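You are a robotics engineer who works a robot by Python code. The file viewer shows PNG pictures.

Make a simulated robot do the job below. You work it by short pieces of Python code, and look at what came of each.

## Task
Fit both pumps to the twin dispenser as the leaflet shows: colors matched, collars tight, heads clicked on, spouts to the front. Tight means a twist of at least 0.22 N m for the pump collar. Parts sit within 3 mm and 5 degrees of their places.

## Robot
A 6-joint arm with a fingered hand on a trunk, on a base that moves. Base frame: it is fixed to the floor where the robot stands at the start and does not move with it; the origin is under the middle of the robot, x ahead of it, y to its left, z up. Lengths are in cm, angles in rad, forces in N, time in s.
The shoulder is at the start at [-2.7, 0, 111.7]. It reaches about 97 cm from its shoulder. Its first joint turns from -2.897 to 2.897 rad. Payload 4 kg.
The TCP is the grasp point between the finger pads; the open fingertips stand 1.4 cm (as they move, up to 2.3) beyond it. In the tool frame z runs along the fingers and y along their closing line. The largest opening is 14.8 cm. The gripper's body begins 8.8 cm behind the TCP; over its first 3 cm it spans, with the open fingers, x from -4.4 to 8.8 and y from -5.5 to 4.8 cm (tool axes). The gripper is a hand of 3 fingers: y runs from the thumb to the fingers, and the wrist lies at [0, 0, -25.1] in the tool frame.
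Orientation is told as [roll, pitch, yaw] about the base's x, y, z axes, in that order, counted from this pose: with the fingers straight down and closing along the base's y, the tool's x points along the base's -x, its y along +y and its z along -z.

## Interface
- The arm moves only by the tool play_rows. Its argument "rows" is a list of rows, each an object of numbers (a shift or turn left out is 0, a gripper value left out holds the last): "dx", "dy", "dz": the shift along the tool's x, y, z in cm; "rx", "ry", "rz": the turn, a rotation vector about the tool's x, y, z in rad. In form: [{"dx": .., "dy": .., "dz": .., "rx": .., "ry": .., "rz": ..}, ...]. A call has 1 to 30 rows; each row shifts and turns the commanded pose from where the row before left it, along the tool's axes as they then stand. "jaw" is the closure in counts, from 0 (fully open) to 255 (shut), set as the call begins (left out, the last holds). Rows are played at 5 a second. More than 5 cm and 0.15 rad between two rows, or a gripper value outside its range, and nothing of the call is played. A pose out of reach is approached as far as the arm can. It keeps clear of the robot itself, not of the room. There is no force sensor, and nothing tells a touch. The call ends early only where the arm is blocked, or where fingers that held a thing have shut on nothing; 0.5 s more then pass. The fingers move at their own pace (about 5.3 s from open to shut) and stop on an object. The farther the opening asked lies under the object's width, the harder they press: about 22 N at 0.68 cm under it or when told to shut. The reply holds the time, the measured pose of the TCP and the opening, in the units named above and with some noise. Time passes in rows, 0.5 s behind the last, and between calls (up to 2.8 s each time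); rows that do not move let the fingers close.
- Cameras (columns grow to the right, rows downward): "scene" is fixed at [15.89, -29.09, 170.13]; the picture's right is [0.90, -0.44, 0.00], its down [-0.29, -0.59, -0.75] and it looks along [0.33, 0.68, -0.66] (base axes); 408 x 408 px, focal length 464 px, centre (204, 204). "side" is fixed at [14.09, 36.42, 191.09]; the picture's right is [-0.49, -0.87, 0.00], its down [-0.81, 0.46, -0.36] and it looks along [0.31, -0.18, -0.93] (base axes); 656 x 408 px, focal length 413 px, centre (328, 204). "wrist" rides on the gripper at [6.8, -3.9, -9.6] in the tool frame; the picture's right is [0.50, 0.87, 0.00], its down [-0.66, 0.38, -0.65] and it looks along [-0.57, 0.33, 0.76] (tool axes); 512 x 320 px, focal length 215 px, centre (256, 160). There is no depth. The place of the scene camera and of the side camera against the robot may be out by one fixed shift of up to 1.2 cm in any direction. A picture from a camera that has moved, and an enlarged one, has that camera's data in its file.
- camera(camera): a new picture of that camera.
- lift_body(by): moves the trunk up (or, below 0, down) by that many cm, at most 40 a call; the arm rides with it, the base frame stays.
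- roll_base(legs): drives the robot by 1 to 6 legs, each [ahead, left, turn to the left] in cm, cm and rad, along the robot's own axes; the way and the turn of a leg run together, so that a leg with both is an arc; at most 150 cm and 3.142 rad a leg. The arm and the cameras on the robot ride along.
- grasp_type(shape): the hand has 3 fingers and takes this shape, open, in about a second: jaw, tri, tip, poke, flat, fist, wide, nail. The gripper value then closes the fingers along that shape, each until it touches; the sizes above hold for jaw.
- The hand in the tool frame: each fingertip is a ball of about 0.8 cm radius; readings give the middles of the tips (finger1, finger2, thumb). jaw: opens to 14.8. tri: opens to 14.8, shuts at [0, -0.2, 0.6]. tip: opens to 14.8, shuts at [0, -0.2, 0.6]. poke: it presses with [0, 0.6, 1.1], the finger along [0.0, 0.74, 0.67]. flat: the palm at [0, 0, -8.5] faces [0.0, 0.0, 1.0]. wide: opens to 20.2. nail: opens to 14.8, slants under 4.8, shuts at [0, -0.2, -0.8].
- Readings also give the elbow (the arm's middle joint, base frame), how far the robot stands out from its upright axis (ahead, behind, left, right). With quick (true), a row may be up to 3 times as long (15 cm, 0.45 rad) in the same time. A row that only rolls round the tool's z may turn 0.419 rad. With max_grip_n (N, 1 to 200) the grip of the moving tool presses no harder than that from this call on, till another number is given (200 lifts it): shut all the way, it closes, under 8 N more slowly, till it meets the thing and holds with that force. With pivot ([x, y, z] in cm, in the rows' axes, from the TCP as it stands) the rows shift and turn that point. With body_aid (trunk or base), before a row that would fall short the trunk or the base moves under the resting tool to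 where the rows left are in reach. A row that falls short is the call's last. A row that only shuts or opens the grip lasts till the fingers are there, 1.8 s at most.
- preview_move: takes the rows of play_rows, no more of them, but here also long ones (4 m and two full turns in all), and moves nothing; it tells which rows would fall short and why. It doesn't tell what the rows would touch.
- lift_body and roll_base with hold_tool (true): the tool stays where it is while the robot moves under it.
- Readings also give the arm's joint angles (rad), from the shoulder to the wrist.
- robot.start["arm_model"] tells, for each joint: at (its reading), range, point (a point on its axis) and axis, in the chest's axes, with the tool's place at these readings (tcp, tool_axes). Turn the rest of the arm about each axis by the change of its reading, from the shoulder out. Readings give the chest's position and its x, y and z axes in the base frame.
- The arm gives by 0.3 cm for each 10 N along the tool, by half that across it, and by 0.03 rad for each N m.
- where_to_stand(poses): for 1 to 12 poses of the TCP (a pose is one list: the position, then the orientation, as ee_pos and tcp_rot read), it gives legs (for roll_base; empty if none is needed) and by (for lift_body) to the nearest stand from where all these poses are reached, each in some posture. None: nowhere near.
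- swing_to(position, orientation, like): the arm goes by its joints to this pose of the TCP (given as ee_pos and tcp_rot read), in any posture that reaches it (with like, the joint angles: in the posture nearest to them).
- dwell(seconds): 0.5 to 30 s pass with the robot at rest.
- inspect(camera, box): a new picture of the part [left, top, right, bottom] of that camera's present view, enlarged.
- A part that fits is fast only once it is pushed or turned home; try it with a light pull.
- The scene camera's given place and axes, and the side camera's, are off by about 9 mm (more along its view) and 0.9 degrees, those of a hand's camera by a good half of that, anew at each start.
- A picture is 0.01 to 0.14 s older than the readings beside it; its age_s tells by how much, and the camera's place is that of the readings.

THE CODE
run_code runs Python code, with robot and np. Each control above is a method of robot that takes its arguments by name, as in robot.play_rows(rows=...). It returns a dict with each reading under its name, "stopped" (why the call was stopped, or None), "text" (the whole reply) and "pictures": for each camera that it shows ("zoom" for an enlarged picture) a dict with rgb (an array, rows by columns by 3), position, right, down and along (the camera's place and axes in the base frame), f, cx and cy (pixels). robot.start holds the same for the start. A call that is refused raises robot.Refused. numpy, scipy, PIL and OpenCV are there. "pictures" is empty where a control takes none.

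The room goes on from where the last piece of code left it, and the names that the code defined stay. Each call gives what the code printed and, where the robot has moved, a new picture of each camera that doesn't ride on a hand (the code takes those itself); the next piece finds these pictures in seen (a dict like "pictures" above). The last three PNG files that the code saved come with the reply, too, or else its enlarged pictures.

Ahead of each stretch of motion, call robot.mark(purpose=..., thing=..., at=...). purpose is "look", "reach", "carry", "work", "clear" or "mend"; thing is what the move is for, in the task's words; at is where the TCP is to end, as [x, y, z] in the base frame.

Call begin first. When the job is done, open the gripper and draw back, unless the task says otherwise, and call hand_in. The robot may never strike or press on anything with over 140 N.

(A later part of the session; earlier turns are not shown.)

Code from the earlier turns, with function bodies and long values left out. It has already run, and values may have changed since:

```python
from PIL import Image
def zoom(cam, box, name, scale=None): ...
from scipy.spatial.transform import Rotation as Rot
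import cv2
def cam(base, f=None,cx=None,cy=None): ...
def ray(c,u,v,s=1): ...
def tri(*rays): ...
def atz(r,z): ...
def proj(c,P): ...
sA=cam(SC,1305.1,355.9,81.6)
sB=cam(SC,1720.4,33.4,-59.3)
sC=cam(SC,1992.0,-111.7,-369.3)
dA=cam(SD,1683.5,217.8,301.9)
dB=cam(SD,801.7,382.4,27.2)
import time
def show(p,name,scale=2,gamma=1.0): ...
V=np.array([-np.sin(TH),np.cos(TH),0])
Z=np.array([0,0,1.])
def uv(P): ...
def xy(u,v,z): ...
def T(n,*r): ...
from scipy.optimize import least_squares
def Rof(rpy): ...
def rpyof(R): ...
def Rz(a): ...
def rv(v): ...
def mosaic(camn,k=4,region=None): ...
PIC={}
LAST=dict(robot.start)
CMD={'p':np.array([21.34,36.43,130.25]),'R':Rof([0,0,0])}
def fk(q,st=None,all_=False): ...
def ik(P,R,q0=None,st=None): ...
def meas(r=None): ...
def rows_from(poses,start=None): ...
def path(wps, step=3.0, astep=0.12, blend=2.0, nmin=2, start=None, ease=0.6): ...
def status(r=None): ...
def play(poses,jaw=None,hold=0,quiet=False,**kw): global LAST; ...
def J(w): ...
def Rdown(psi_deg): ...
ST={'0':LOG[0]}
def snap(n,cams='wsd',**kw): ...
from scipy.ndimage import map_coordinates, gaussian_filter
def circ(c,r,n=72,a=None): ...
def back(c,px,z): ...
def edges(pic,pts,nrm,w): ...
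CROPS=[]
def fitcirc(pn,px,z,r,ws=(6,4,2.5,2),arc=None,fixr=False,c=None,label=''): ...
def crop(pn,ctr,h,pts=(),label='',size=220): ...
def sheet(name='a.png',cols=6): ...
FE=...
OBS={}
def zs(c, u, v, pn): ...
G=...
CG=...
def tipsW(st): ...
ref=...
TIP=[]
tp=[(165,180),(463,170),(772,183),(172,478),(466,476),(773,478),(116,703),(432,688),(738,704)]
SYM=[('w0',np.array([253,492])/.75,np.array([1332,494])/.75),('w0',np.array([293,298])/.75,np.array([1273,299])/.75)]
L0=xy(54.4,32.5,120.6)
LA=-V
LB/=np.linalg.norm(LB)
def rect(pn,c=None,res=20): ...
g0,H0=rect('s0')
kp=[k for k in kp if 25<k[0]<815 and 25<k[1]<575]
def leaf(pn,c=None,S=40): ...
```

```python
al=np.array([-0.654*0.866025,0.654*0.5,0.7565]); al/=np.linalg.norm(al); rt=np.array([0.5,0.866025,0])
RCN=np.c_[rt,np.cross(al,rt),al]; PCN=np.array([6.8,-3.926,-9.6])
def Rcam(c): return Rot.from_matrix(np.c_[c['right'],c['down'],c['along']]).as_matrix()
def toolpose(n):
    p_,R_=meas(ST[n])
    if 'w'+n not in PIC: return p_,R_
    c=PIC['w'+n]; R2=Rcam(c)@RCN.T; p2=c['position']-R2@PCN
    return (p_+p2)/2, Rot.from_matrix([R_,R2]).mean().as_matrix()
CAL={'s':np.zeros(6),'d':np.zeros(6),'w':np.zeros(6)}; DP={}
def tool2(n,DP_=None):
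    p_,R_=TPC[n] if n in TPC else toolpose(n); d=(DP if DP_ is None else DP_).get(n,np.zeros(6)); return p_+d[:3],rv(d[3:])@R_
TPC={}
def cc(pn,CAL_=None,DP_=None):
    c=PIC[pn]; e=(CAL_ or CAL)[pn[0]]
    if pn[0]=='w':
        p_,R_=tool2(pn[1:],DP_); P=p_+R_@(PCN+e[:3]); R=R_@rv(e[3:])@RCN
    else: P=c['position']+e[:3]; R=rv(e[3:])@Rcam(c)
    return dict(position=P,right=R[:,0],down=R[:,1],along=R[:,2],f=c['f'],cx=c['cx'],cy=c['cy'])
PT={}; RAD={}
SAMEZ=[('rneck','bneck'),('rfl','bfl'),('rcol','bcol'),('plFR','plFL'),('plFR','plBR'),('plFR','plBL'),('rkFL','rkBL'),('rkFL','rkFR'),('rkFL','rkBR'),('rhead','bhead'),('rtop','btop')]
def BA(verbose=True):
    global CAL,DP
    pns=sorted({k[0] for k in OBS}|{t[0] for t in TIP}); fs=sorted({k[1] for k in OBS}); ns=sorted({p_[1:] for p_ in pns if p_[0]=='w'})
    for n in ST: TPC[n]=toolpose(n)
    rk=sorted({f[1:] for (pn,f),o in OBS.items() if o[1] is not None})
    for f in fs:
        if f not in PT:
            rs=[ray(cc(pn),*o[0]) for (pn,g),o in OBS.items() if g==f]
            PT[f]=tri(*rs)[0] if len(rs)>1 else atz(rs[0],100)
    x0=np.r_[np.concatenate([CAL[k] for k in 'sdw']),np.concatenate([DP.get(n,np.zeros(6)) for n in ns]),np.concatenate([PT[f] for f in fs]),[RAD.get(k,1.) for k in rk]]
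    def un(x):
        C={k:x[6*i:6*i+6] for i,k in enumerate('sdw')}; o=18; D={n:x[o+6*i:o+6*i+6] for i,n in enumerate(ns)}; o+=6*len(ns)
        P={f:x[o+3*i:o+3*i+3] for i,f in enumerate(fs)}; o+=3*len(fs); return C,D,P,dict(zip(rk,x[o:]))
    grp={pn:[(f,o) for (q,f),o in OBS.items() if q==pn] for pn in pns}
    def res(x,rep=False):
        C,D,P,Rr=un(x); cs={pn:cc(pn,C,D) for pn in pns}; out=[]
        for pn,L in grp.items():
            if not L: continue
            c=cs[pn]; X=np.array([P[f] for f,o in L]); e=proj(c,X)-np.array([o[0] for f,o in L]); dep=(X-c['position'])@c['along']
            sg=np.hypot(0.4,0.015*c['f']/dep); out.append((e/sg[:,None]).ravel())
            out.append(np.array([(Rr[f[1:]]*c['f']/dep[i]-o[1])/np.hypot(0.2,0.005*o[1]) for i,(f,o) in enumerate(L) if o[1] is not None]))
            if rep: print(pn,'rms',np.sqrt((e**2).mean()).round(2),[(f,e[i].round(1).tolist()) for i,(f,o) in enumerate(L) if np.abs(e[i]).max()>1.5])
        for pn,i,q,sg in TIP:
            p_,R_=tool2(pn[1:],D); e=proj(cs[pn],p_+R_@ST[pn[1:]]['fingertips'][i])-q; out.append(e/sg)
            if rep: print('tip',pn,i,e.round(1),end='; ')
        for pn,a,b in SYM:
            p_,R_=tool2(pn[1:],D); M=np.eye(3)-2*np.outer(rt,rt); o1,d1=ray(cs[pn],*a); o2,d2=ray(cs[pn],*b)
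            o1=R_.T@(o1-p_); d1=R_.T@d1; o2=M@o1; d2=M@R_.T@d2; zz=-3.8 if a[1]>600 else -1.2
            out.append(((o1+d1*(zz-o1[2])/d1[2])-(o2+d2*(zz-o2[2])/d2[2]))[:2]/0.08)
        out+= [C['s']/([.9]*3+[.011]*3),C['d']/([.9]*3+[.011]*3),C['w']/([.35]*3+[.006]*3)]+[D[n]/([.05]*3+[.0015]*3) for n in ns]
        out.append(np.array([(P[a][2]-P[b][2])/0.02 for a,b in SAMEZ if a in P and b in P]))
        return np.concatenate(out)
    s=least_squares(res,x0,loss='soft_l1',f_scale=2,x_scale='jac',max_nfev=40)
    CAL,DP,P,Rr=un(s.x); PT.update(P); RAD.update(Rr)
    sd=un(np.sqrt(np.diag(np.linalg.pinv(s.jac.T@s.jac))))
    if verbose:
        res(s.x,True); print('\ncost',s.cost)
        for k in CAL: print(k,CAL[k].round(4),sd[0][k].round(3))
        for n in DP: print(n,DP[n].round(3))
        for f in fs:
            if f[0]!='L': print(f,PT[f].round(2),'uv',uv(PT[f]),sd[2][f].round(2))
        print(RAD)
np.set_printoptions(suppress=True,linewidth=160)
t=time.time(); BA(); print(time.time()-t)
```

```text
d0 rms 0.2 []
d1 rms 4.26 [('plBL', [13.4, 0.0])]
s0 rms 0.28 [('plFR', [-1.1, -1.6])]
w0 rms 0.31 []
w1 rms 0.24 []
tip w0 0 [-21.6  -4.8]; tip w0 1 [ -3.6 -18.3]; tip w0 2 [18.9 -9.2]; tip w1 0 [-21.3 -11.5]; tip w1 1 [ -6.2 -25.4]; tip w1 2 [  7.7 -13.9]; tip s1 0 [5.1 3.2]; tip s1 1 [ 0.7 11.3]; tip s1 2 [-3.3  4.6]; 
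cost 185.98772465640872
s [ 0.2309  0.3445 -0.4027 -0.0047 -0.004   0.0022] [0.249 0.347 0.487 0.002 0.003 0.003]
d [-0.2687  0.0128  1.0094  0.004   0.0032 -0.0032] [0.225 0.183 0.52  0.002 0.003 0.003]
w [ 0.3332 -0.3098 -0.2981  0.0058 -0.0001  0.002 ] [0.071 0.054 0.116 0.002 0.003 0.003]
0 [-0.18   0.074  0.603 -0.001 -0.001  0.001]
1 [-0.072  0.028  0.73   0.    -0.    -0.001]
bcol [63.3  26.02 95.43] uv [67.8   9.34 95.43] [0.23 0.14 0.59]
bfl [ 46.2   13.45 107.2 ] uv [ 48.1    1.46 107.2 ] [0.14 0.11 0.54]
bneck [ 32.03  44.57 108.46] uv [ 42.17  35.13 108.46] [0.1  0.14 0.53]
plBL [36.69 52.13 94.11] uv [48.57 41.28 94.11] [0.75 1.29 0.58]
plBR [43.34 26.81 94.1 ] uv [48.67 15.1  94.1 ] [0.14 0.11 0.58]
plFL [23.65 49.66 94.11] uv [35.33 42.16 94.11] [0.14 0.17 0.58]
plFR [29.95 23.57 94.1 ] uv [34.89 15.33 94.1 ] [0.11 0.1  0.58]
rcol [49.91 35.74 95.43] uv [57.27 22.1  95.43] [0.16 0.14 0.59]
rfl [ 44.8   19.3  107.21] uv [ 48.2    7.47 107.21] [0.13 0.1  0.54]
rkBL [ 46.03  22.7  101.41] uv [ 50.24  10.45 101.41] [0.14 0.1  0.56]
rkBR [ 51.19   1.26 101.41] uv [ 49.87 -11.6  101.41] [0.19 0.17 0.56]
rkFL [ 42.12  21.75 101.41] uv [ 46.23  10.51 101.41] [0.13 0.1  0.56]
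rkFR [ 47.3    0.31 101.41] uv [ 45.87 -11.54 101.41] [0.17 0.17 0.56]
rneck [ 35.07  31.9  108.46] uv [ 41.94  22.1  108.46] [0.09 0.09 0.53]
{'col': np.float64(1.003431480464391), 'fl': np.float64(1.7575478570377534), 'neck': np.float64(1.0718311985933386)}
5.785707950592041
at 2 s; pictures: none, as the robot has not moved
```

```python
import inspect as _i
OBS.pop(('d1','plBL'),None); PT.pop('plBL',None)
TO=np.zeros(2)
def BA(verbose=True):
    global CAL,DP,TO
    pns=sorted({k[0] for k in OBS}|{t[0] for t in TIP}); fs=sorted({k[1] for k in OBS}); ns=sorted({p_[1:] for p_ in pns if p_[0]=='w'})
    for n in ST: TPC[n]=toolpose(n)
    rk=sorted({f[1:] for (pn,f),o in OBS.items() if o[1] is not None})
    for f in fs:
        if f not in PT:
            rs=[ray(cc(pn),*o[0]) for (pn,g),o in OBS.items() if g==f]
            PT[f]=tri(*rs)[0] if len(rs)>1 else atz(rs[0],100)
    x0=np.r_[np.concatenate([CAL[k] for k in 'sdw']),np.concatenate([DP.get(n,np.zeros(6)) for n in ns]),np.concatenate([PT[f] for f in fs]),[RAD.get(k,1.) for k in rk],TO]
    def un(x):
        C={k:x[6*i:6*i+6] for i,k in enumerate('sdw')}; o=18; D={n:x[o+6*i:o+6*i+6] for i,n in enumerate(ns)}; o+=6*len(ns)
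        P={f:x[o+3*i:o+3*i+3] for i,f in enumerate(fs)}; o+=3*len(fs); return C,D,P,dict(zip(rk,x[o:-2]))
    grp={pn:[(f,o) for (q,f),o in OBS.items() if q==pn] for pn in pns}
    rob=lambda e: np.sign(e)*np.sqrt(8*(np.sqrt(1+e*e/4)-1))
    def res(x,rep=False):
        C,D,P,Rr=un(x); cs={pn:cc(pn,C,D) for pn in pns}; out=[]
        for pn,L in grp.items():
            if not L: continue
            c=cs[pn]; X=np.array([P[f] for f,o in L]); e=proj(c,X)-np.array([o[0] for f,o in L]); dep=(X-c['position'])@c['along']
            sg=np.hypot(0.35,0.015*c['f']/dep); out.append(rob((e/sg[:,None]).ravel()))
            out.append(rob(np.array([(Rr[f[1:]]*c['f']/dep[i]-o[1])/np.hypot(0.2,0.005*o[1]) for i,(f,o) in enumerate(L) if o[1] is not None])))
            if rep: print(pn,'rms',np.sqrt((e**2).mean()).round(2),[(f,e[i].round(1).tolist()) for i,(f,o) in enumerate(L) if np.abs(e[i]).max()>1.5])
        for pn,i,q,sg in TIP:
            p_,R_=tool2(pn[1:],D); t_=np.array(ST[pn[1:]]['fingertips'][i]); t_=t_+np.r_[t_[:2]/np.linalg.norm(t_[:2])*x[-2],x[-1]]
            e=proj(cs[pn],p_+R_@t_)-q; out.append(rob(e/sg))
            if rep: print('tip',pn,i,e.round(1),end='; ')
        for pn,a,b in SYM:
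            p_,R_=tool2(pn[1:],D); M=np.eye(3)-2*np.outer(rt,rt); o1,d1=ray(cs[pn],*a); o2,d2=ray(cs[pn],*b)
            o1=R_.T@(o1-p_); d1=R_.T@d1; o2=M@o1; d2=M@R_.T@d2; zz=-3.8 if a[1]>600 else -1.2
            out.append(rob(((o1+d1*(zz-o1[2])/d1[2])-(o2+d2*(zz-o2[2])/d2[2]))[:2]/0.08))
        out+= [C['s']/([.9]*3+[.011]*3),C['d']/([.9]*3+[.011]*3),C['w']/([.35]*3+[.006]*3),x[-2:]/[0.3,0.4]]+[D[n]/([.05]*3+[.0015]*3) for n in ns]
        out.append(np.array([(P[a][2]-P[b][2])/0.02 for a,b in SAMEZ if a in P and b in P]))
        return np.concatenate(out)
    s=least_squares(res,x0,method='lm',x_scale='jac')
    CAL,DP,P,Rr=un(s.x); PT.update(P); RAD.update(Rr); TO=s.x[-2:]
    sd=un(np.sqrt(np.diag(np.linalg.pinv(s.jac.T@s.jac))))
    if verbose:
        res(s.x,True); print('\ncost',s.cost,'tipoff',TO)
        for k in CAL: print(k,CAL[k].round(4),sd[0][k].round(3))
        for n in DP: print(n,DP[n].round(3))
        for f in fs:
            if f[0]!='L': print(f,PT[f].round(2),'uv',uv(PT[f]),sd[2][f].round(2))
        print({k:round(float(v),3) for k,v in RAD.items()})
BA()
```

```text
d0 rms 0.11 []
d1 rms 0.34 []
s0 rms 0.12 []
w0 rms 0.24 []
w1 rms 0.22 []
tip w0 0 [6.  5.7]; tip w0 1 [-0.3  1.3]; tip w0 2 [3.1 1.7]; tip w1 0 [-0.2  0.1]; tip w1 1 [-2.6 -4.1]; tip w1 2 [-3.1 -2.3]; tip s1 0 [-0.2 -1.3]; tip s1 1 [0.4 2.6]; tip s1 2 [-0.7  0.9]; 
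cost 26.888589936492227 tipoff [0.17041701 0.01630693]
s [ 0.3758  0.558  -0.9478 -0.011  -0.0006  0.0005] [0.225 0.259 0.293 0.002 0.002 0.003]
d [-0.1375 -0.3197  0.0603  0.0047  0.0045 -0.0013] [0.188 0.155 0.318 0.002 0.002 0.003]
w [ 0.3724 -0.4072 -0.0345  0.0074  0.0026  0.0025] [0.078 0.054 0.243 0.002 0.003 0.002]
0 [-0.013  0.019 -0.033 -0.001 -0.     0.001]
1 [ 0.012 -0.02   0.035  0.001  0.    -0.001]
bcol [63.36 25.76 94.27] uv [67.79  9.07 94.27] [0.17 0.13 0.31]
bfl [ 46.24  13.25 106.24] uv [ 48.08   1.25 106.24] [0.1  0.12 0.28]
bneck [ 32.07  44.34 107.45] uv [ 42.15  34.9  107.45] [0.08 0.09 0.27]
plBR [43.38 26.58 93.  ] uv [48.65 14.87 93.  ] [0.12 0.1  0.3 ]
plFL [23.66 49.45 93.  ] uv [35.29 41.95 93.  ] [0.11 0.11 0.3 ]
plFR [29.97 23.33 93.  ] uv [34.85 15.09 93.  ] [0.1 0.1 0.3]
rcol [49.98 35.53 94.28] uv [57.29 21.88 94.28] [0.12 0.11 0.31]
rfl [ 44.83  19.09 106.24] uv [ 48.18   7.26 106.24] [0.1  0.1  0.28]
rkBL [ 46.06  22.47 100.4 ] uv [ 50.22  10.22 100.4 ] [0.11 0.1  0.29]
rkBR [ 51.23   1.05 100.4 ] uv [ 49.86 -11.81 100.4 ] [0.14 0.16 0.29]
rkFL [ 42.15  21.52 100.4 ] uv [ 46.2   10.28 100.4 ] [0.1  0.1  0.29]
rkFR [ 47.34   0.11 100.4 ] uv [ 45.86 -11.75 100.4 ] [0.13 0.16 0.29]
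rneck [ 35.12  31.69 107.45] uv [ 41.93  21.88 107.45] [0.08 0.08 0.27]
{'col': 1.005, 'fl': 1.757, 'neck': 1.072}
at 2 s; pictures: none, as the robot has not moved
```

```python
TH=np.radians(13.55)
U=np.array([np.cos(TH),np.sin(TH),0]);V=np.array([-np.sin(TH),np.cos(TH),0])
RP=Rdown(43.55)
def T2(n,*obs):
    x,e=tri(*[ray(cc(pn),a,b) for pn,a,b in obs]); print(n,x,'uv',uv(x),e); return x
T2('shelf L top',('s0',480*4/3,367*4/3),('d0',378*2,488*2),('w1',884/.75,808/.75))
T2('shelf L bot',('s0',480*4/3,385*4/3),('w1',880/.75,780/.75))
T2('shelf R top',('s0',1057*4/3,775*4/3),('d0',744*2,182*2))
T2('stem',('s0',*zs(sB,269,130,'s0')),('d0',*zs(dA,420,399,'d0')),('w1',357/.75,269/.75))
T2('bodytop',('s0',*zs(sB,265,207,'s0')),('d0',*zs(dA,421,441,'d0')),('w1',393/.75,241/.75))
for f in ['rfl','bfl','rneck','bneck','rcol','bcol']: print(f,uv(PT[f]))
P=PT['rfl'].copy(); P[2]=113.5
r=play(path([(P+Z*3.0-0.5*U+0.6*V,RP),(P,RP)],step=2.2),jaw=J(4.2))
snap(2)
show(PIC['w2'],'a.png',0.75,0.7)
```

```text
shelf L top [ 43.72  48.43 118.55] uv [ 53.85  36.84 118.55] [0.21, 0.23, 0.08]
shelf L bot [ 43.9   48.66 117.1 ] uv [ 54.08  37.02 117.1 ] [0.04, 0.04]
shelf R top [ 55.07   2.23 118.81] uv [ 54.06 -10.73 118.81] [0.15, 0.15]
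stem [ 44.83  19.07 112.07] uv [ 48.05   8.04 112.07] [0.02, 0.03, 0.02]
bodytop [ 44.85  19.08 109.49] uv [ 48.07   8.04 109.49] [0.02, 0.04, 0.05]
rfl [ 48.06   8.05 106.24]
bfl [ 48.05   2.04 106.24]
rneck [ 41.56  22.58 107.45]
bneck [ 41.57  35.59 107.45]
rcol [56.92 22.83 94.28]
bcol [67.63 10.19 94.27]
t 4.4 stopped None pos [ 44.89  19.13 113.26] uv [ 48.12   8.08 113.26] err [ 0.06  0.04 -0.24] roterr [ 0.      0.0014 -0.0071] w 4.19
  tips [[2.48, 1.38, 0.54], [-2.47, 1.43, 0.63], [0.05, -2.94, 0.64]] q [-0.414, 0.244, 0.0, 1.503, -0.058, 1.267, -1.897] chest [-5.63, 0.13, 112.05] base [-0.09, 0.08, -0.006]
at 4 s; pictures: scene, side, a.png
```

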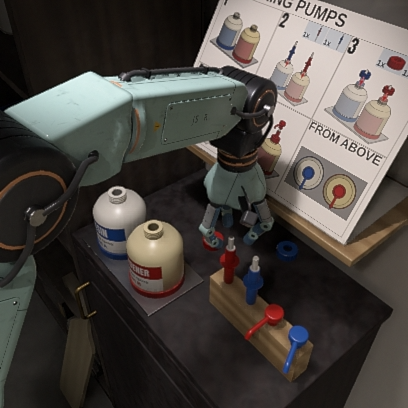

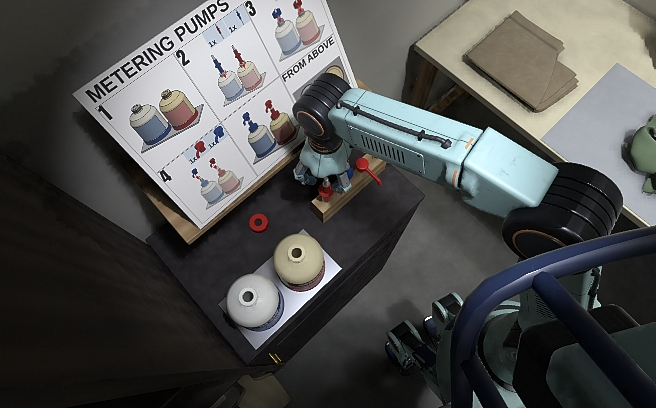

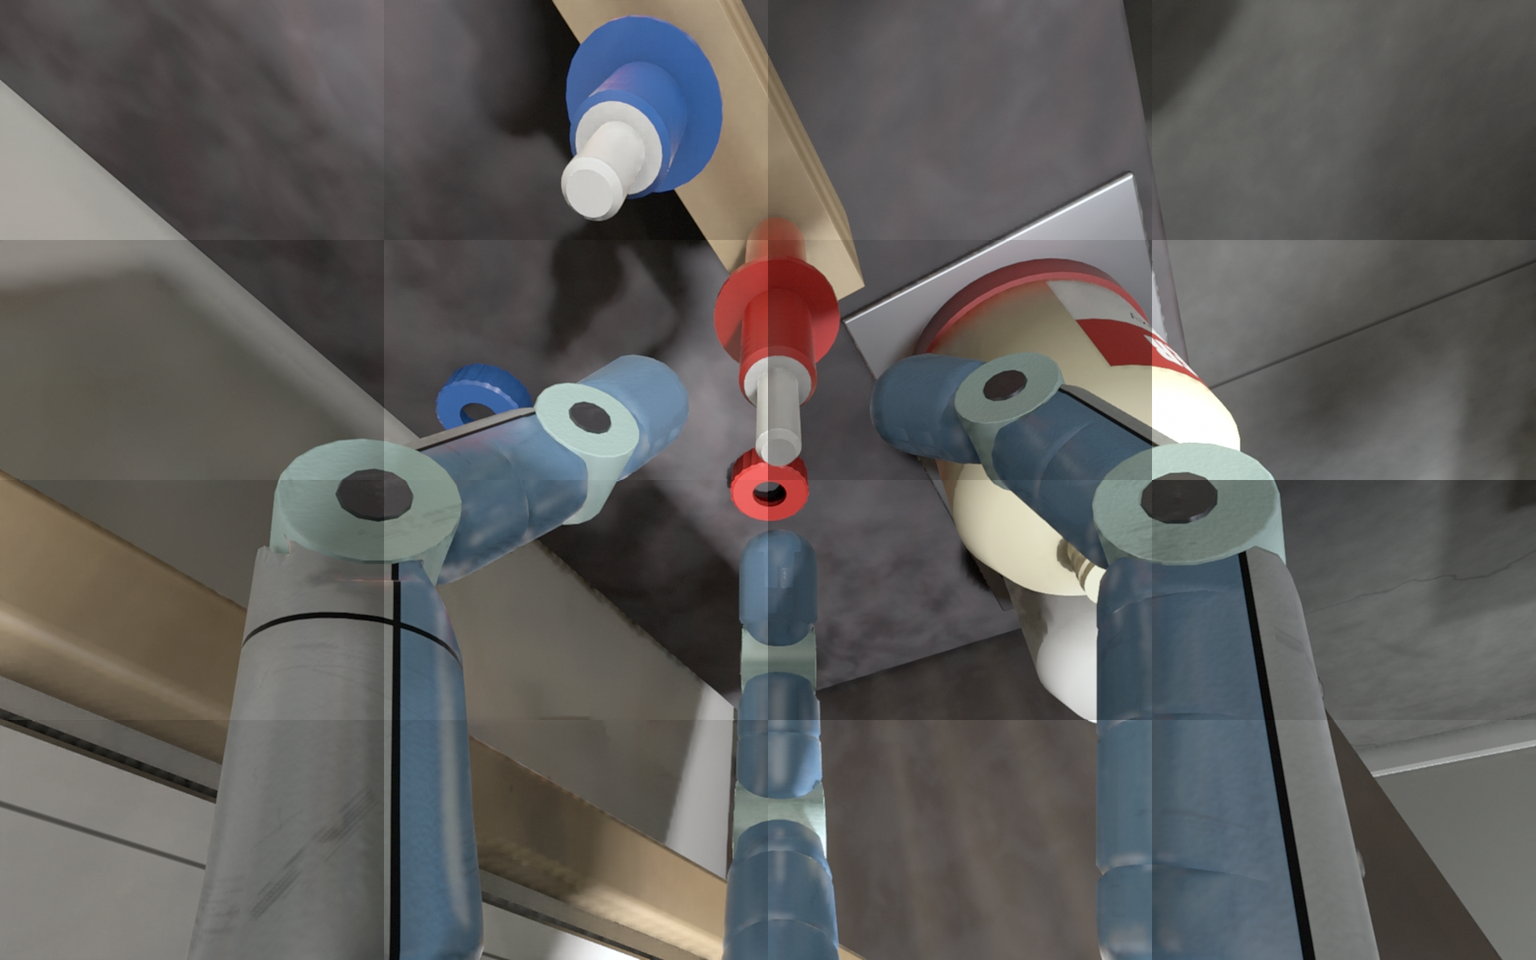

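```python
def addobs(pn,fs):
    c=cc(pn)
    for f in fs:
        o=fitcirc(pn,proj(c,PT[f]),PT[f][2],RAD[f[1:]],arc=(-135,135) if 'fl' in f else None,label=f,c=c); OBS[(pn,f)]=o[:2]
        print(pn,f,(o[0]-proj(c,PT[f])).round(1),round(o[2],3),round(o[3],2))
addobs('w2',['rfl','bfl','rcol'])
PT['rtop']=np.r_[PT['rfl'][:2],112.1]; PT['btop']=np.r_[PT['bfl'][:2],112.1]; RAD['top']=0.38
addobs('w2',['rtop','btop'])
for f in ['plFR','plBR','rkFL']: q=proj(cc('w2'),PT[f]); crop('w2',q,11,[q],f)
for f in ['rtop','btop']:
    for pn in ['w1','s0','d0']:
        q=proj(cc(pn),PT[f]); crop(pn,q,40 if pn=='w1' else 20,proj(cc(pn),circ(PT[f],0.38,16)),f)
sheet('a.png',7)
for pn,h in [('w2',150),('s2',75)]:
  for i,P in enumerate(tipsW(ST['2'])):
    c=cc(pn); q=proj(c,P); crop(pn,q,h,[q],str(i),size=300)
sheet('b.png',3)
show(PIC['d2']['rgb'][250:950,1000:1750],'c.png',1.5,0.7)
```

```text
w2 rfl [-3.4 -2.4] 1.777 0.52
w2 bfl [-5.7 -2.7] 1.763 0.36
w2 rcol [-2.9 -0.5] 1.001 0.03
w2 rtop [-3.7  4.4] 0.362 0.28
w2 btop [-5.1 -3.7] 0.479 0.16
at 4 s; pictures: a.png, b.png, c.png
```

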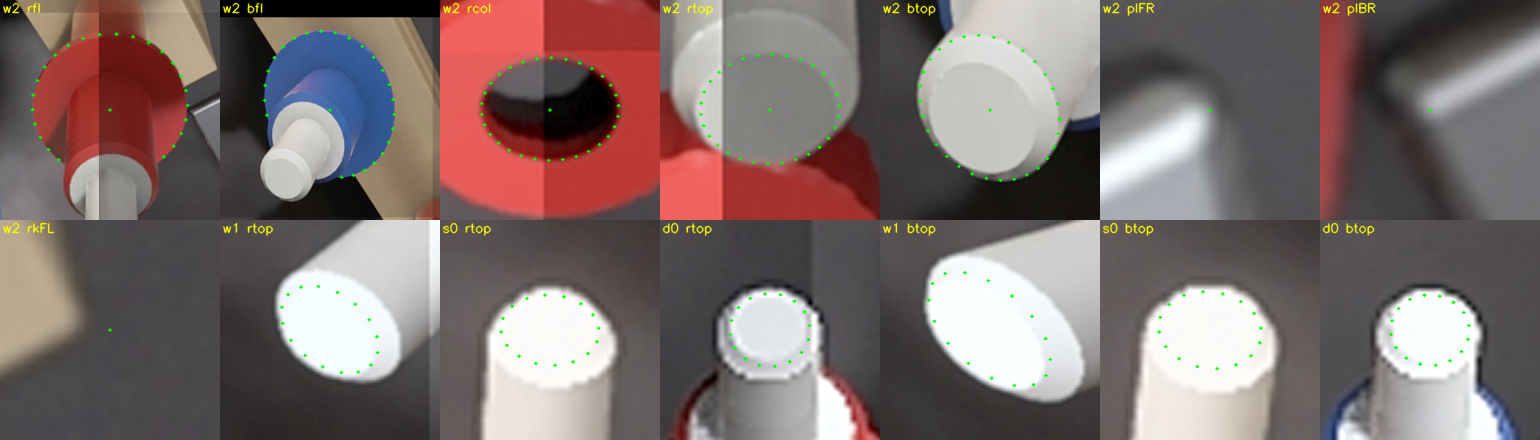

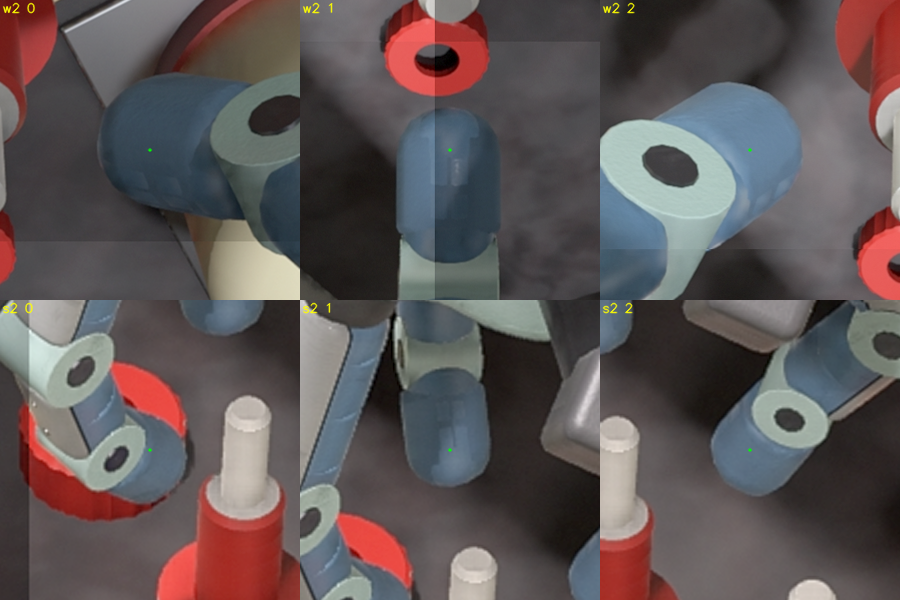

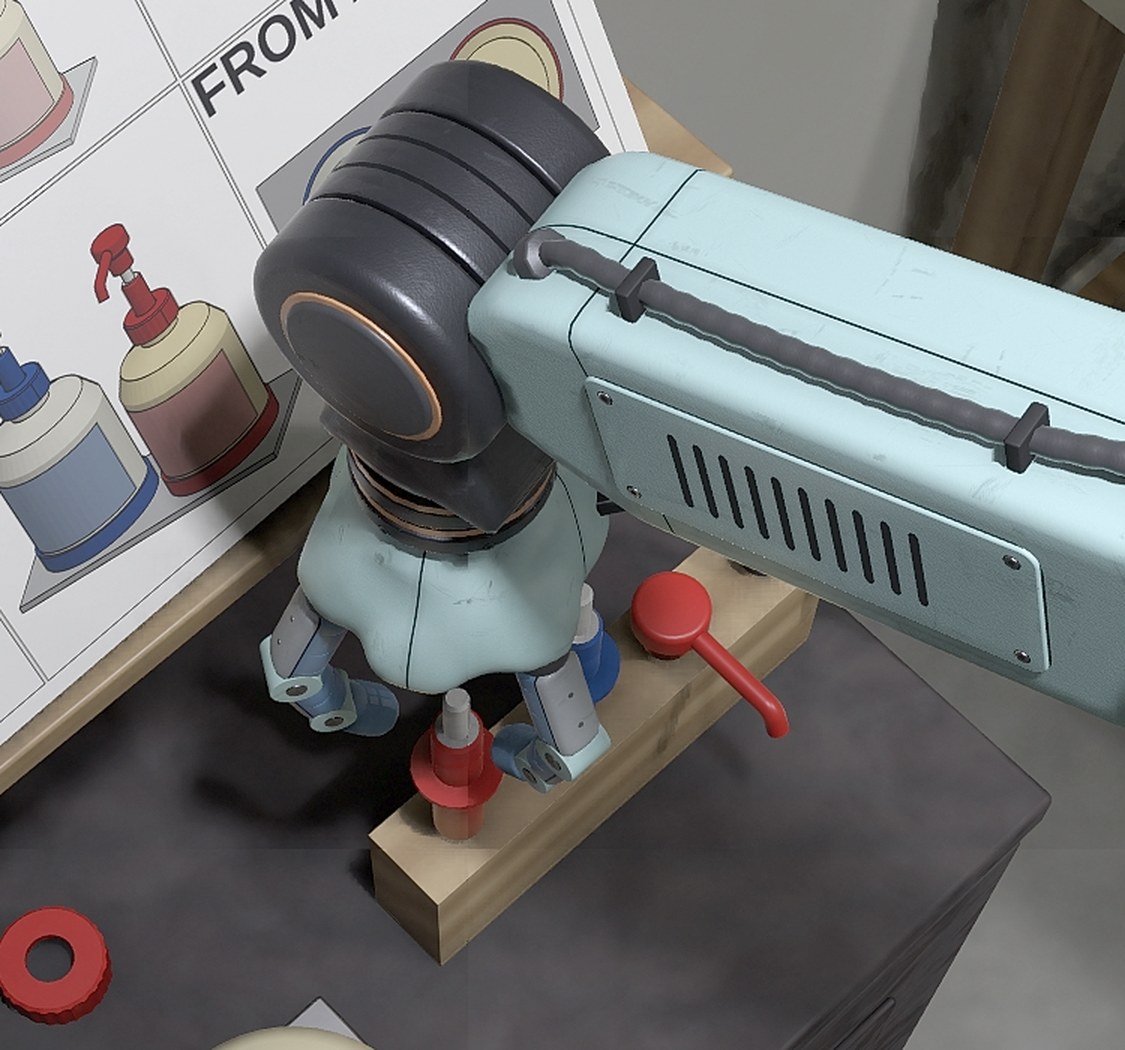

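```python
for f,d in [('plFR',(-1,0)),('plBR',(-2.2,-1.8)),('rkFL',(-2.7,0))]: OBS[('w2',f)]=(proj(cc('w2'),PT[f])+d,None)
OBS.pop(('w2','btop')); OBS.pop(('w2','rtop'))
tp=[(158,146),(449,157),(742,143),(146,458),(447,450),(752,452)]
for i,(a,b) in enumerate(tp):
    pn=['w2','s2'][i//3]; k=1 if i<3 else 2
    q=proj(cc(pn),tipsW(ST['2'])[i%3])+np.array([a-(i%3)*300-150,b-(i//3)*300-150])/k
    TIP.append((pn,i%3,q,5 if i<3 else 2.5))
BA()
print(toolpose('2')[0],tool2('2')[0],CMD['p'],fk(LAST['joint angles'])[0], rpyof(tool2('2')[1]),rpyof(RP))
for n in '01': print(tool2(n)[0],fk(ST[n]['joint angles'])[0],ST[n].get('cmd',[0])[0])
```

```text
d0 rms 0.11 []
d1 rms 0.3 []
s0 rms 0.13 []
w0 rms 0.25 []
w1 rms 0.28 []
w2 rms 0.41 []
tip w0 0 [6.6 6.3]; tip w0 1 [-0.2  1.2]; tip w0 2 [3.1 2. ]; tip w1 0 [-1.5  1.3]; tip w1 1 [-2.5 -4.6]; tip w1 2 [-1.8 -1.4]; tip s1 0 [ 0.5 -1.9]; tip s1 1 [-0.3  2.9]; tip s1 2 [-2.   0.1]; tip w2 0 [ 0.7 -3.6]; tip w2 1 [ 0.  -3.6]; tip w2 2 [-3.5 -0.6]; tip s2 0 [-1.  -1.6]; tip s2 1 [-0.2 -1.1]; tip s2 2 [0.9 0.6]; 
cost 34.27536069449584 tipoff [ 0.12168428 -0.02494412]
s [ 0.3132  0.5765 -0.9247 -0.0113 -0.0015 -0.0005] [0.188 0.173 0.275 0.002 0.002 0.002]
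d [-0.1557 -0.2748  0.0763  0.0047  0.0036 -0.0021] [0.159 0.143 0.277 0.002 0.002 0.002]
w [ 0.3449 -0.3789 -0.0044  0.0077  0.0014  0.0026] [0.063 0.042 0.241 0.002 0.002 0.002]
0 [-0.012  0.023 -0.025 -0.001 -0.     0.   ]
1 [ 0.032 -0.044  0.05   0.     0.    -0.001]
2 [-0.02   0.021 -0.023  0.    -0.     0.001]
bcol [63.47 25.75 94.25] uv [67.74 10.16 94.25] [0.09 0.09 0.27]
bfl [ 46.31  13.25 106.22] uv [ 48.12   2.03 106.22] [0.06 0.07 0.25]
bneck [ 32.15  44.37 107.43] uv [ 41.65  35.6  107.43] [0.07 0.07 0.25]
plBR [43.46 26.57 92.97] uv [48.48 15.65 92.97] [0.07 0.07 0.26]
plFL [23.75 49.48 92.97] uv [34.68 42.54 92.97] [0.09 0.09 0.26]
plFR [30.04 23.36 92.97] uv [34.67 15.67 92.97] [0.06 0.07 0.26]
rcol [50.09 35.54 94.25] uv [57.02 22.81 94.25] [0.07 0.07 0.27]
rfl [ 44.89  19.09 106.22] uv [ 48.11   8.04 106.22] [0.05 0.07 0.25]
rkBL [ 46.13  22.48 100.39] uv [ 50.12  11.04 100.39] [0.06 0.07 0.26]
rkBR [ 51.29   1.03 100.39] uv [ 50.11 -11.01 100.39] [0.08 0.1  0.26]
rkFL [ 42.22  21.53 100.39] uv [ 46.09  11.04 100.39] [0.06 0.07 0.26]
rkFR [ 47.39   0.1  100.39] uv [ 46.1  -11.01 100.39] [0.08 0.1  0.26]
rneck [ 35.19  31.71 107.43] uv [ 41.64  22.58 107.43] [0.05 0.06 0.25]
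{'col': 1.005, 'fl': 1.761, 'neck': 1.073, 'top': 0.38}
[ 44.88716316  19.04733136 113.29893989] [ 44.8670934   19.06832196 113.27594911] [ 44.83037192  19.08921174 113.5       ] [ 44.93475629  19.23392351 113.24278006] [0.00131603 0.0008661  0.75547967] [0.         0.         0.76009089]
[ 21.32507498  36.44561776 130.2415168 ] [ 21.36305103  36.53935292 130.24687526] 0
[ 34.52331113  27.03003366 121.85920262] [ 34.61584929  27.14241308 121.83787605] [ 34.34425554  26.95778387 122.        ]
at 4 s; pictures: none, as the robot has not moved
```

```python
BIAS=np.array([0.05,0.0,-0.2])
P=np.r_[PT['rfl'][:2],108.55]-BIAS
r=play(path([(P,RP)],step=2.0),jaw=J(3.0))
r=play([],jaw=255,hold=2,max_grip_n=15)
print(r['text'])
snap(3,'ws')
show(PIC['w3']['rgb'][100:900,600:1500],'a.png',1,0.7)
show(PIC['s3']['rgb'][750:1250,700:1200],'b.png',2,0.7)
```

```text
t 5.7 stopped None pos [ 44.6   18.96 108.59] uv [ 47.8    7.98 108.59] err [-0.24 -0.13 -0.16] roterr [0.0036 0.0006 0.0019] w 3.04
  tips [[2.01, 1.16, 0.52], [-1.93, 1.08, 0.41], [0.0, -2.34, 0.58]] q [-0.41, 0.271, 0.0, 1.602, -0.059, 1.141, -1.902] chest [-5.63, 0.14, 112.05] base [-0.09, 0.08, -0.006]
t 7.1 stopped None pos [ 44.61  18.96 108.58] uv [ 47.81   7.98 108.58] err [-0.23 -0.13 -0.17] roterr [0.0036 0.0006 0.0019] w 1.28
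  tips [[1.13, 0.56, 0.67], [-1.46, 0.91, 0.51], [-0.05, -1.38, 0.55]] q [-0.41, 0.271, 0.0, 1.602, -0.059, 1.14, -1.902] chest [-5.62, 0.14, 112.05] base [-0.09, 0.08, -0.006]
time: 7.1
ee_pos: [44.61, 18.96, 108.58]
tcp_rot: [0.003, -0.002, 0.762]
gripper_width: 1.28
shape: jaw
fingertips: [[1.13, 0.56, 0.67], [-1.46, 0.91, 0.51], [-0.05, -1.38, 0.55]]
joint angles: [-0.41, 0.271, 0.0, 1.602, -0.059, 1.14, -1.902]
elbow: [14.78, 5.2, 144.54]
joints allow a turn about the tool's z of: [4.887, -1.047]
trunk travel left (down, up): [-26.7, 5.0]
robot x, y, heading: [-0.09, 0.08, -0.006]
stands out: [50.1, 28.3, 35.6, 26.0]
chest position: [-5.62, 0.14, 112.05]
chest axes: [[0.9901, 0.0, -0.1403], [0.0, 1.0, 0.0], [0.1403, 0.0, 0.9901]]
at 7 s; pictures: scene, side, a.png, b.png
```

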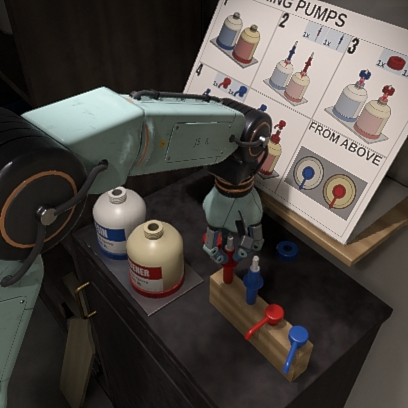

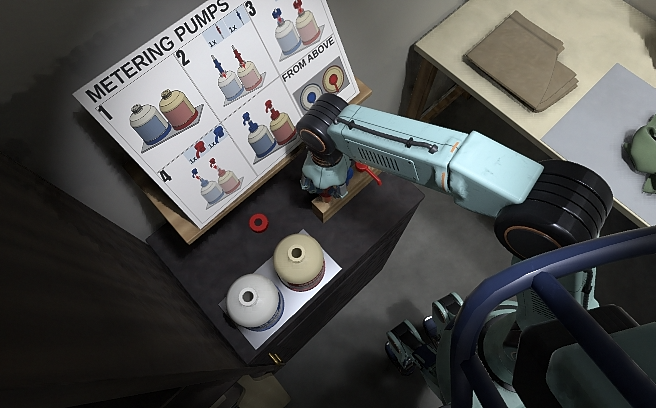

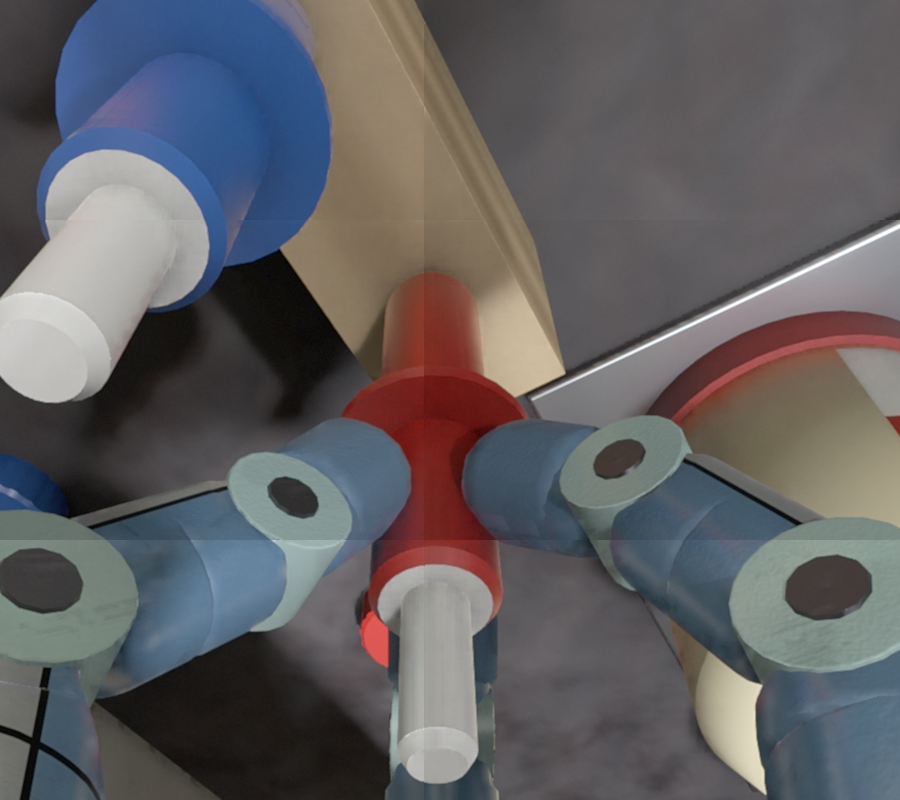

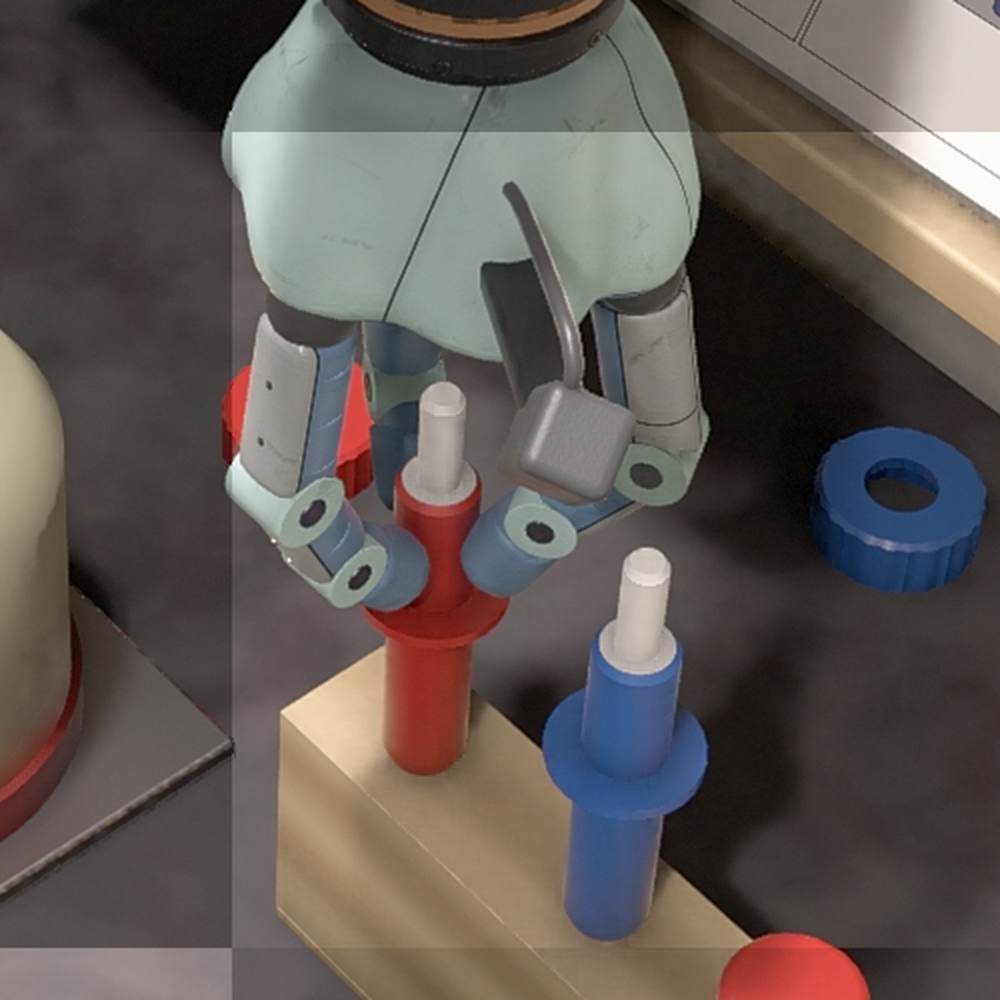

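```python
N=PT['rneck'].copy(); P0=CMD['p'].copy()
robot.mark(purpose='carry',thing='red pump',at=[round(N[0],1),round(N[1],1),110.1])
def XYZ(a,z): return np.r_[np.asarray(a)[:2],z]
off=RP@np.array([-0.2,0.05,0])
ps=path([(XYZ(P0,119),RP),(XYZ(P0+0.2*(N-P0),124.6),RP),(XYZ(N-off,125.2),RP)],step=2.0,blend=1.6)
print(len(ps)); r=play(ps)
snap(4)
show(PIC['w4']['rgb'][100:900,600:1500],'a.png',1,0.7)
show(PIC['s4']['rgb'][500:1050,350:850],'b.png',2,0.7)
show(PIC['d4']['rgb'][700:1300,900:1500],'c.png',1.5,0.7)
```

```text
17
t 11.0 stopped None pos [ 35.24  31.53 125.26] uv [ 41.65  22.4  125.26] err [ 0.16 -0.    0.06] roterr [ 0.0021 -0.0008  0.0019] w 1.27
  tips [[1.13, 0.56, 0.67], [-1.34, 0.81, 0.57], [-0.05, -1.38, 0.55]] q [-0.777, 0.197, 0.0, 1.264, -0.098, 1.58, -1.562] chest [-5.62, 0.14, 112.05] base [-0.09, 0.08, -0.006]
at 11 s; pictures: scene, side, a.png, b.png, c.png
```

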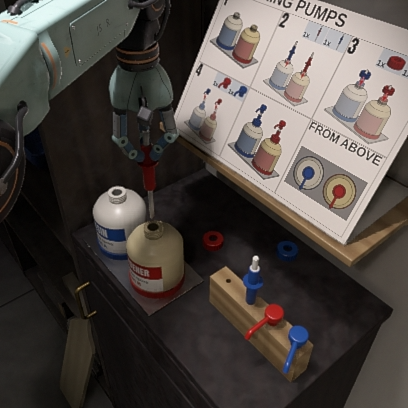

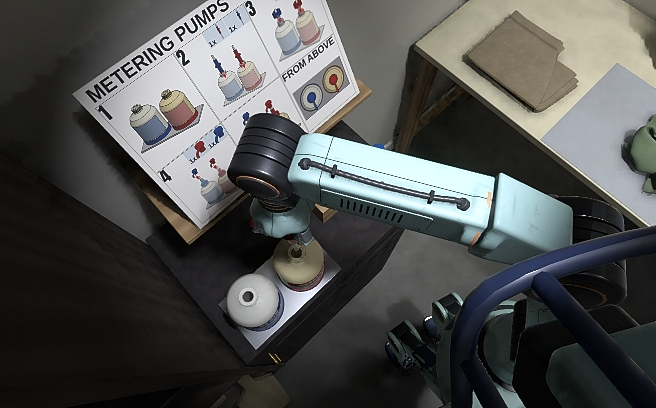

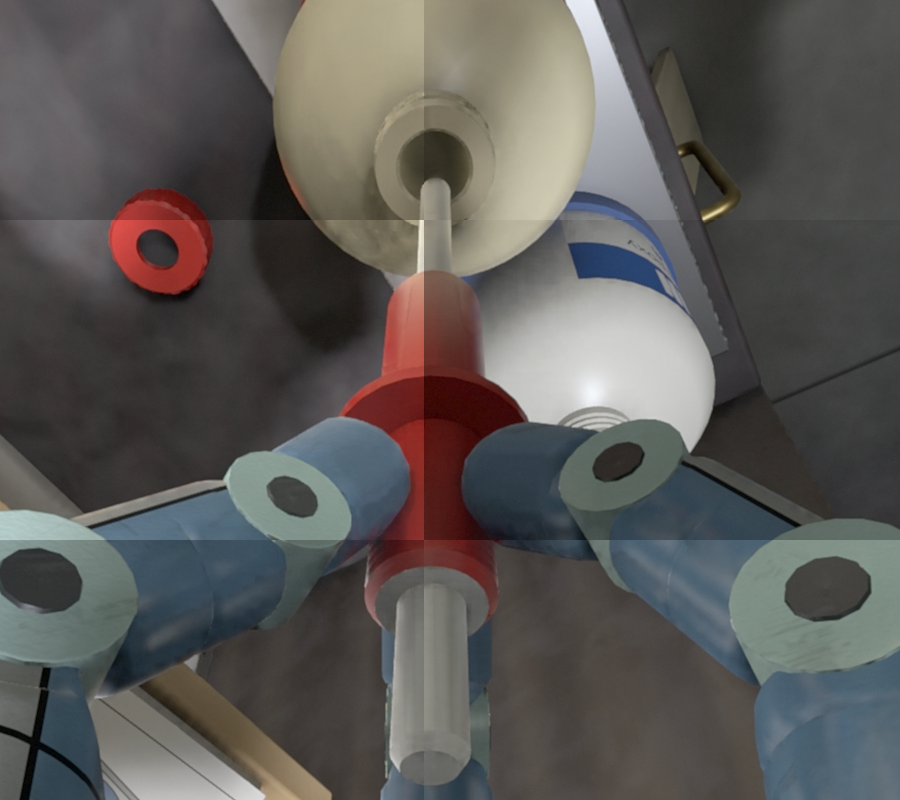

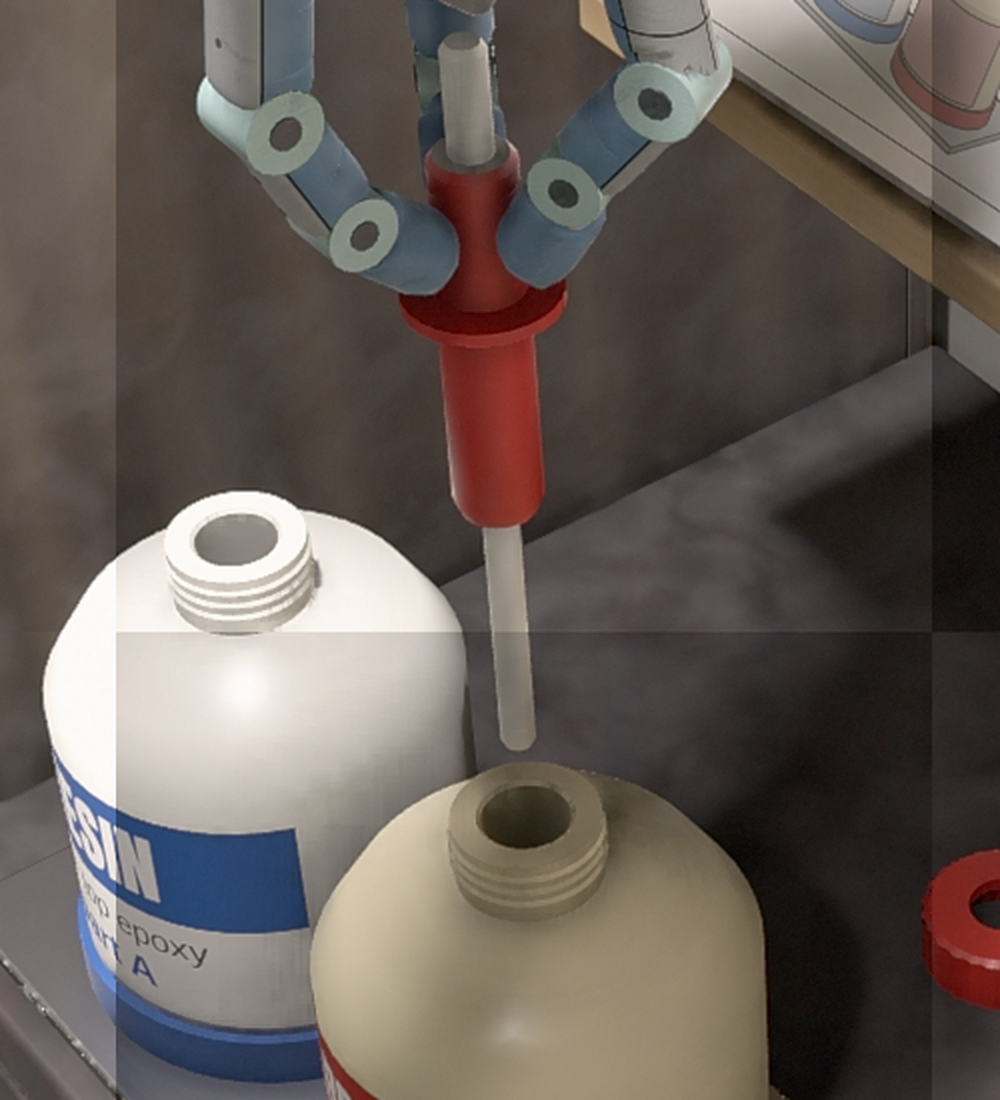

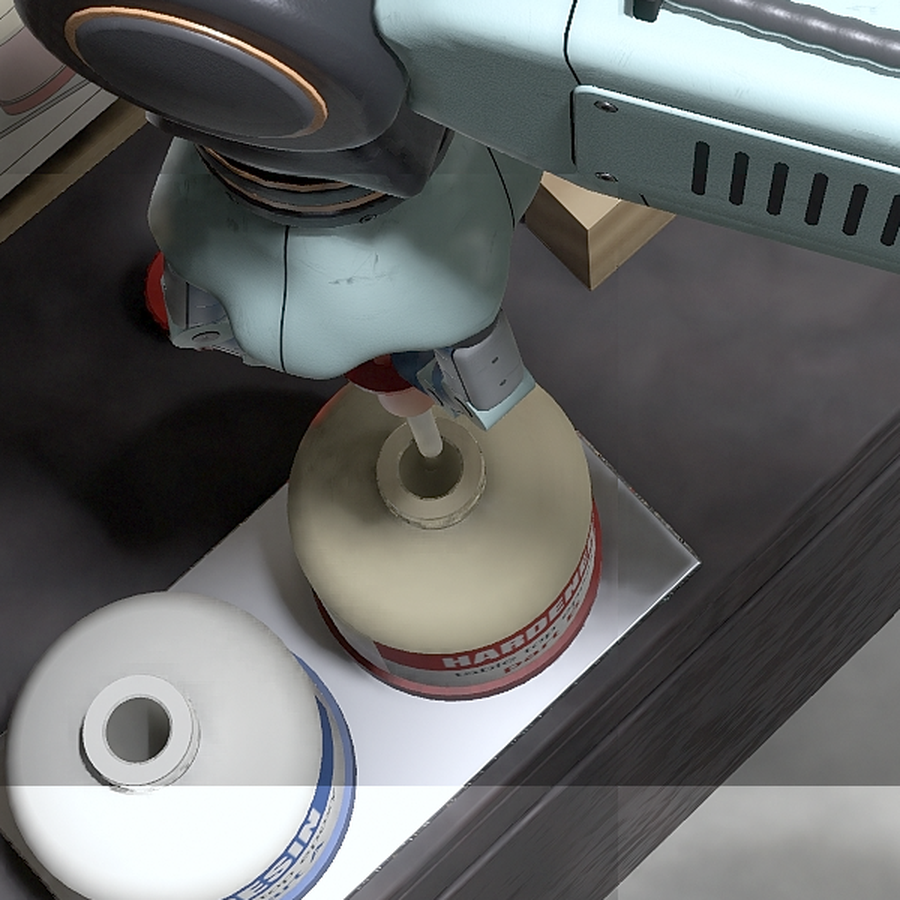

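```python
addobs('w4',['rneck','rcol']); addobs('w3',['bfl']); CROPS.clear(); OBS.pop(('w3','bfl'))
BA(False); print(DP['4'],PT['rneck'],tool2('4')[0])
tip=T2('tube tip',('w4',1035,292),('s4',350+518/2,500+737/2),('d4',900+430/1.5,700+446/1.5))
print('stem top',atz(ray(cc('w4'),1029,868),125.26+3.5),atz(ray(cc('s4'),350+461/2,500+43/2),125.26+3.5), 'before',atz(ray(cc('w3'),1037,866),112.1))
for pn in ['w4','s4']:
    c=cc(pn); z=125.26-2.36; o=fitcirc(pn,proj(c,XYZ(N,z)),z,1.76,arc=(-70,70),fixr=True,c=c); print(pn,back(c,o[0],z))
sheet()
```

```text
w4 rneck [-2.3  0.7] 1.105 0.48
w4 rcol [-2.4  1.5] 1.007 0.02
w3 bfl [-4.4 -2.6] 1.764 0.18
[-0.02477106  0.00827206 -0.03325374 -0.00031834  0.00121495 -0.00026323] [ 35.20762863  31.71742479 107.45414288] [ 35.20672265  31.58715552 125.20106006]
tube tip [ 35.15  31.51 110.26] uv [ 41.55  22.4  110.26] [0.02, 0.02, 0.01]
stem top [ 35.48  31.94 128.76] [ 35.42  31.91 128.76] before [ 44.87  19.37 112.1 ]
w4 [[ 35.29910459  31.77003941 122.9       ]]
s4 [[ 35.3775149   31.83207291 122.9       ]]
at 11 s; pictures: a.png
```

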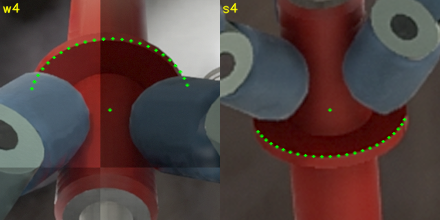

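```python
N=PT['rneck'].copy()
p4,R4=tool2('4')
la=np.array([0.956,-0.292,0]); lo=np.array([0.292,0.956,0])
ax=Z+0.009*la+0.016*lo; ax/=np.linalg.norm(ax)
g=tip+ax*(124.6-tip[2])/ax[2]; gT=R4.T@(g-p4); print(gT)
Rn=rv(np.cross(ax,Z))@R4
Rn=rv(np.r_[Rot.from_matrix(Rn@RP.T).as_rotvec()[:2],0])@RP
P=XYZ(N-Rn@gT,116.5)
r=play(path([(P,Rn)],step=1.8))
snap(5,'ws')
show(PIC['w5']['rgb'][100:900,600:1500],'a.png',1,0.7)
show(PIC['s5']['rgb'][600:1050,400:800],'b.png',2,0.7)
```

```text
[-0.16908722 -0.01759053  0.60096422]
t 12.9 stopped None pos [ 35.    31.47 116.38] uv [ 41.4   22.39 116.38] err [-0.07 -0.14 -0.12] roterr [-0.0024  0.0004  0.0049] w 1.19
  tips [[1.13, 0.56, 0.67], [-1.39, 0.81, 0.77], [-0.05, -1.38, 0.55]] q [-0.761, 0.183, 0.0, 1.536, -0.101, 1.304, -1.553] chest [-5.63, 0.14, 112.05] base [-0.09, 0.08, -0.006]
at 13 s; pictures: scene, side, a.png, b.png
```

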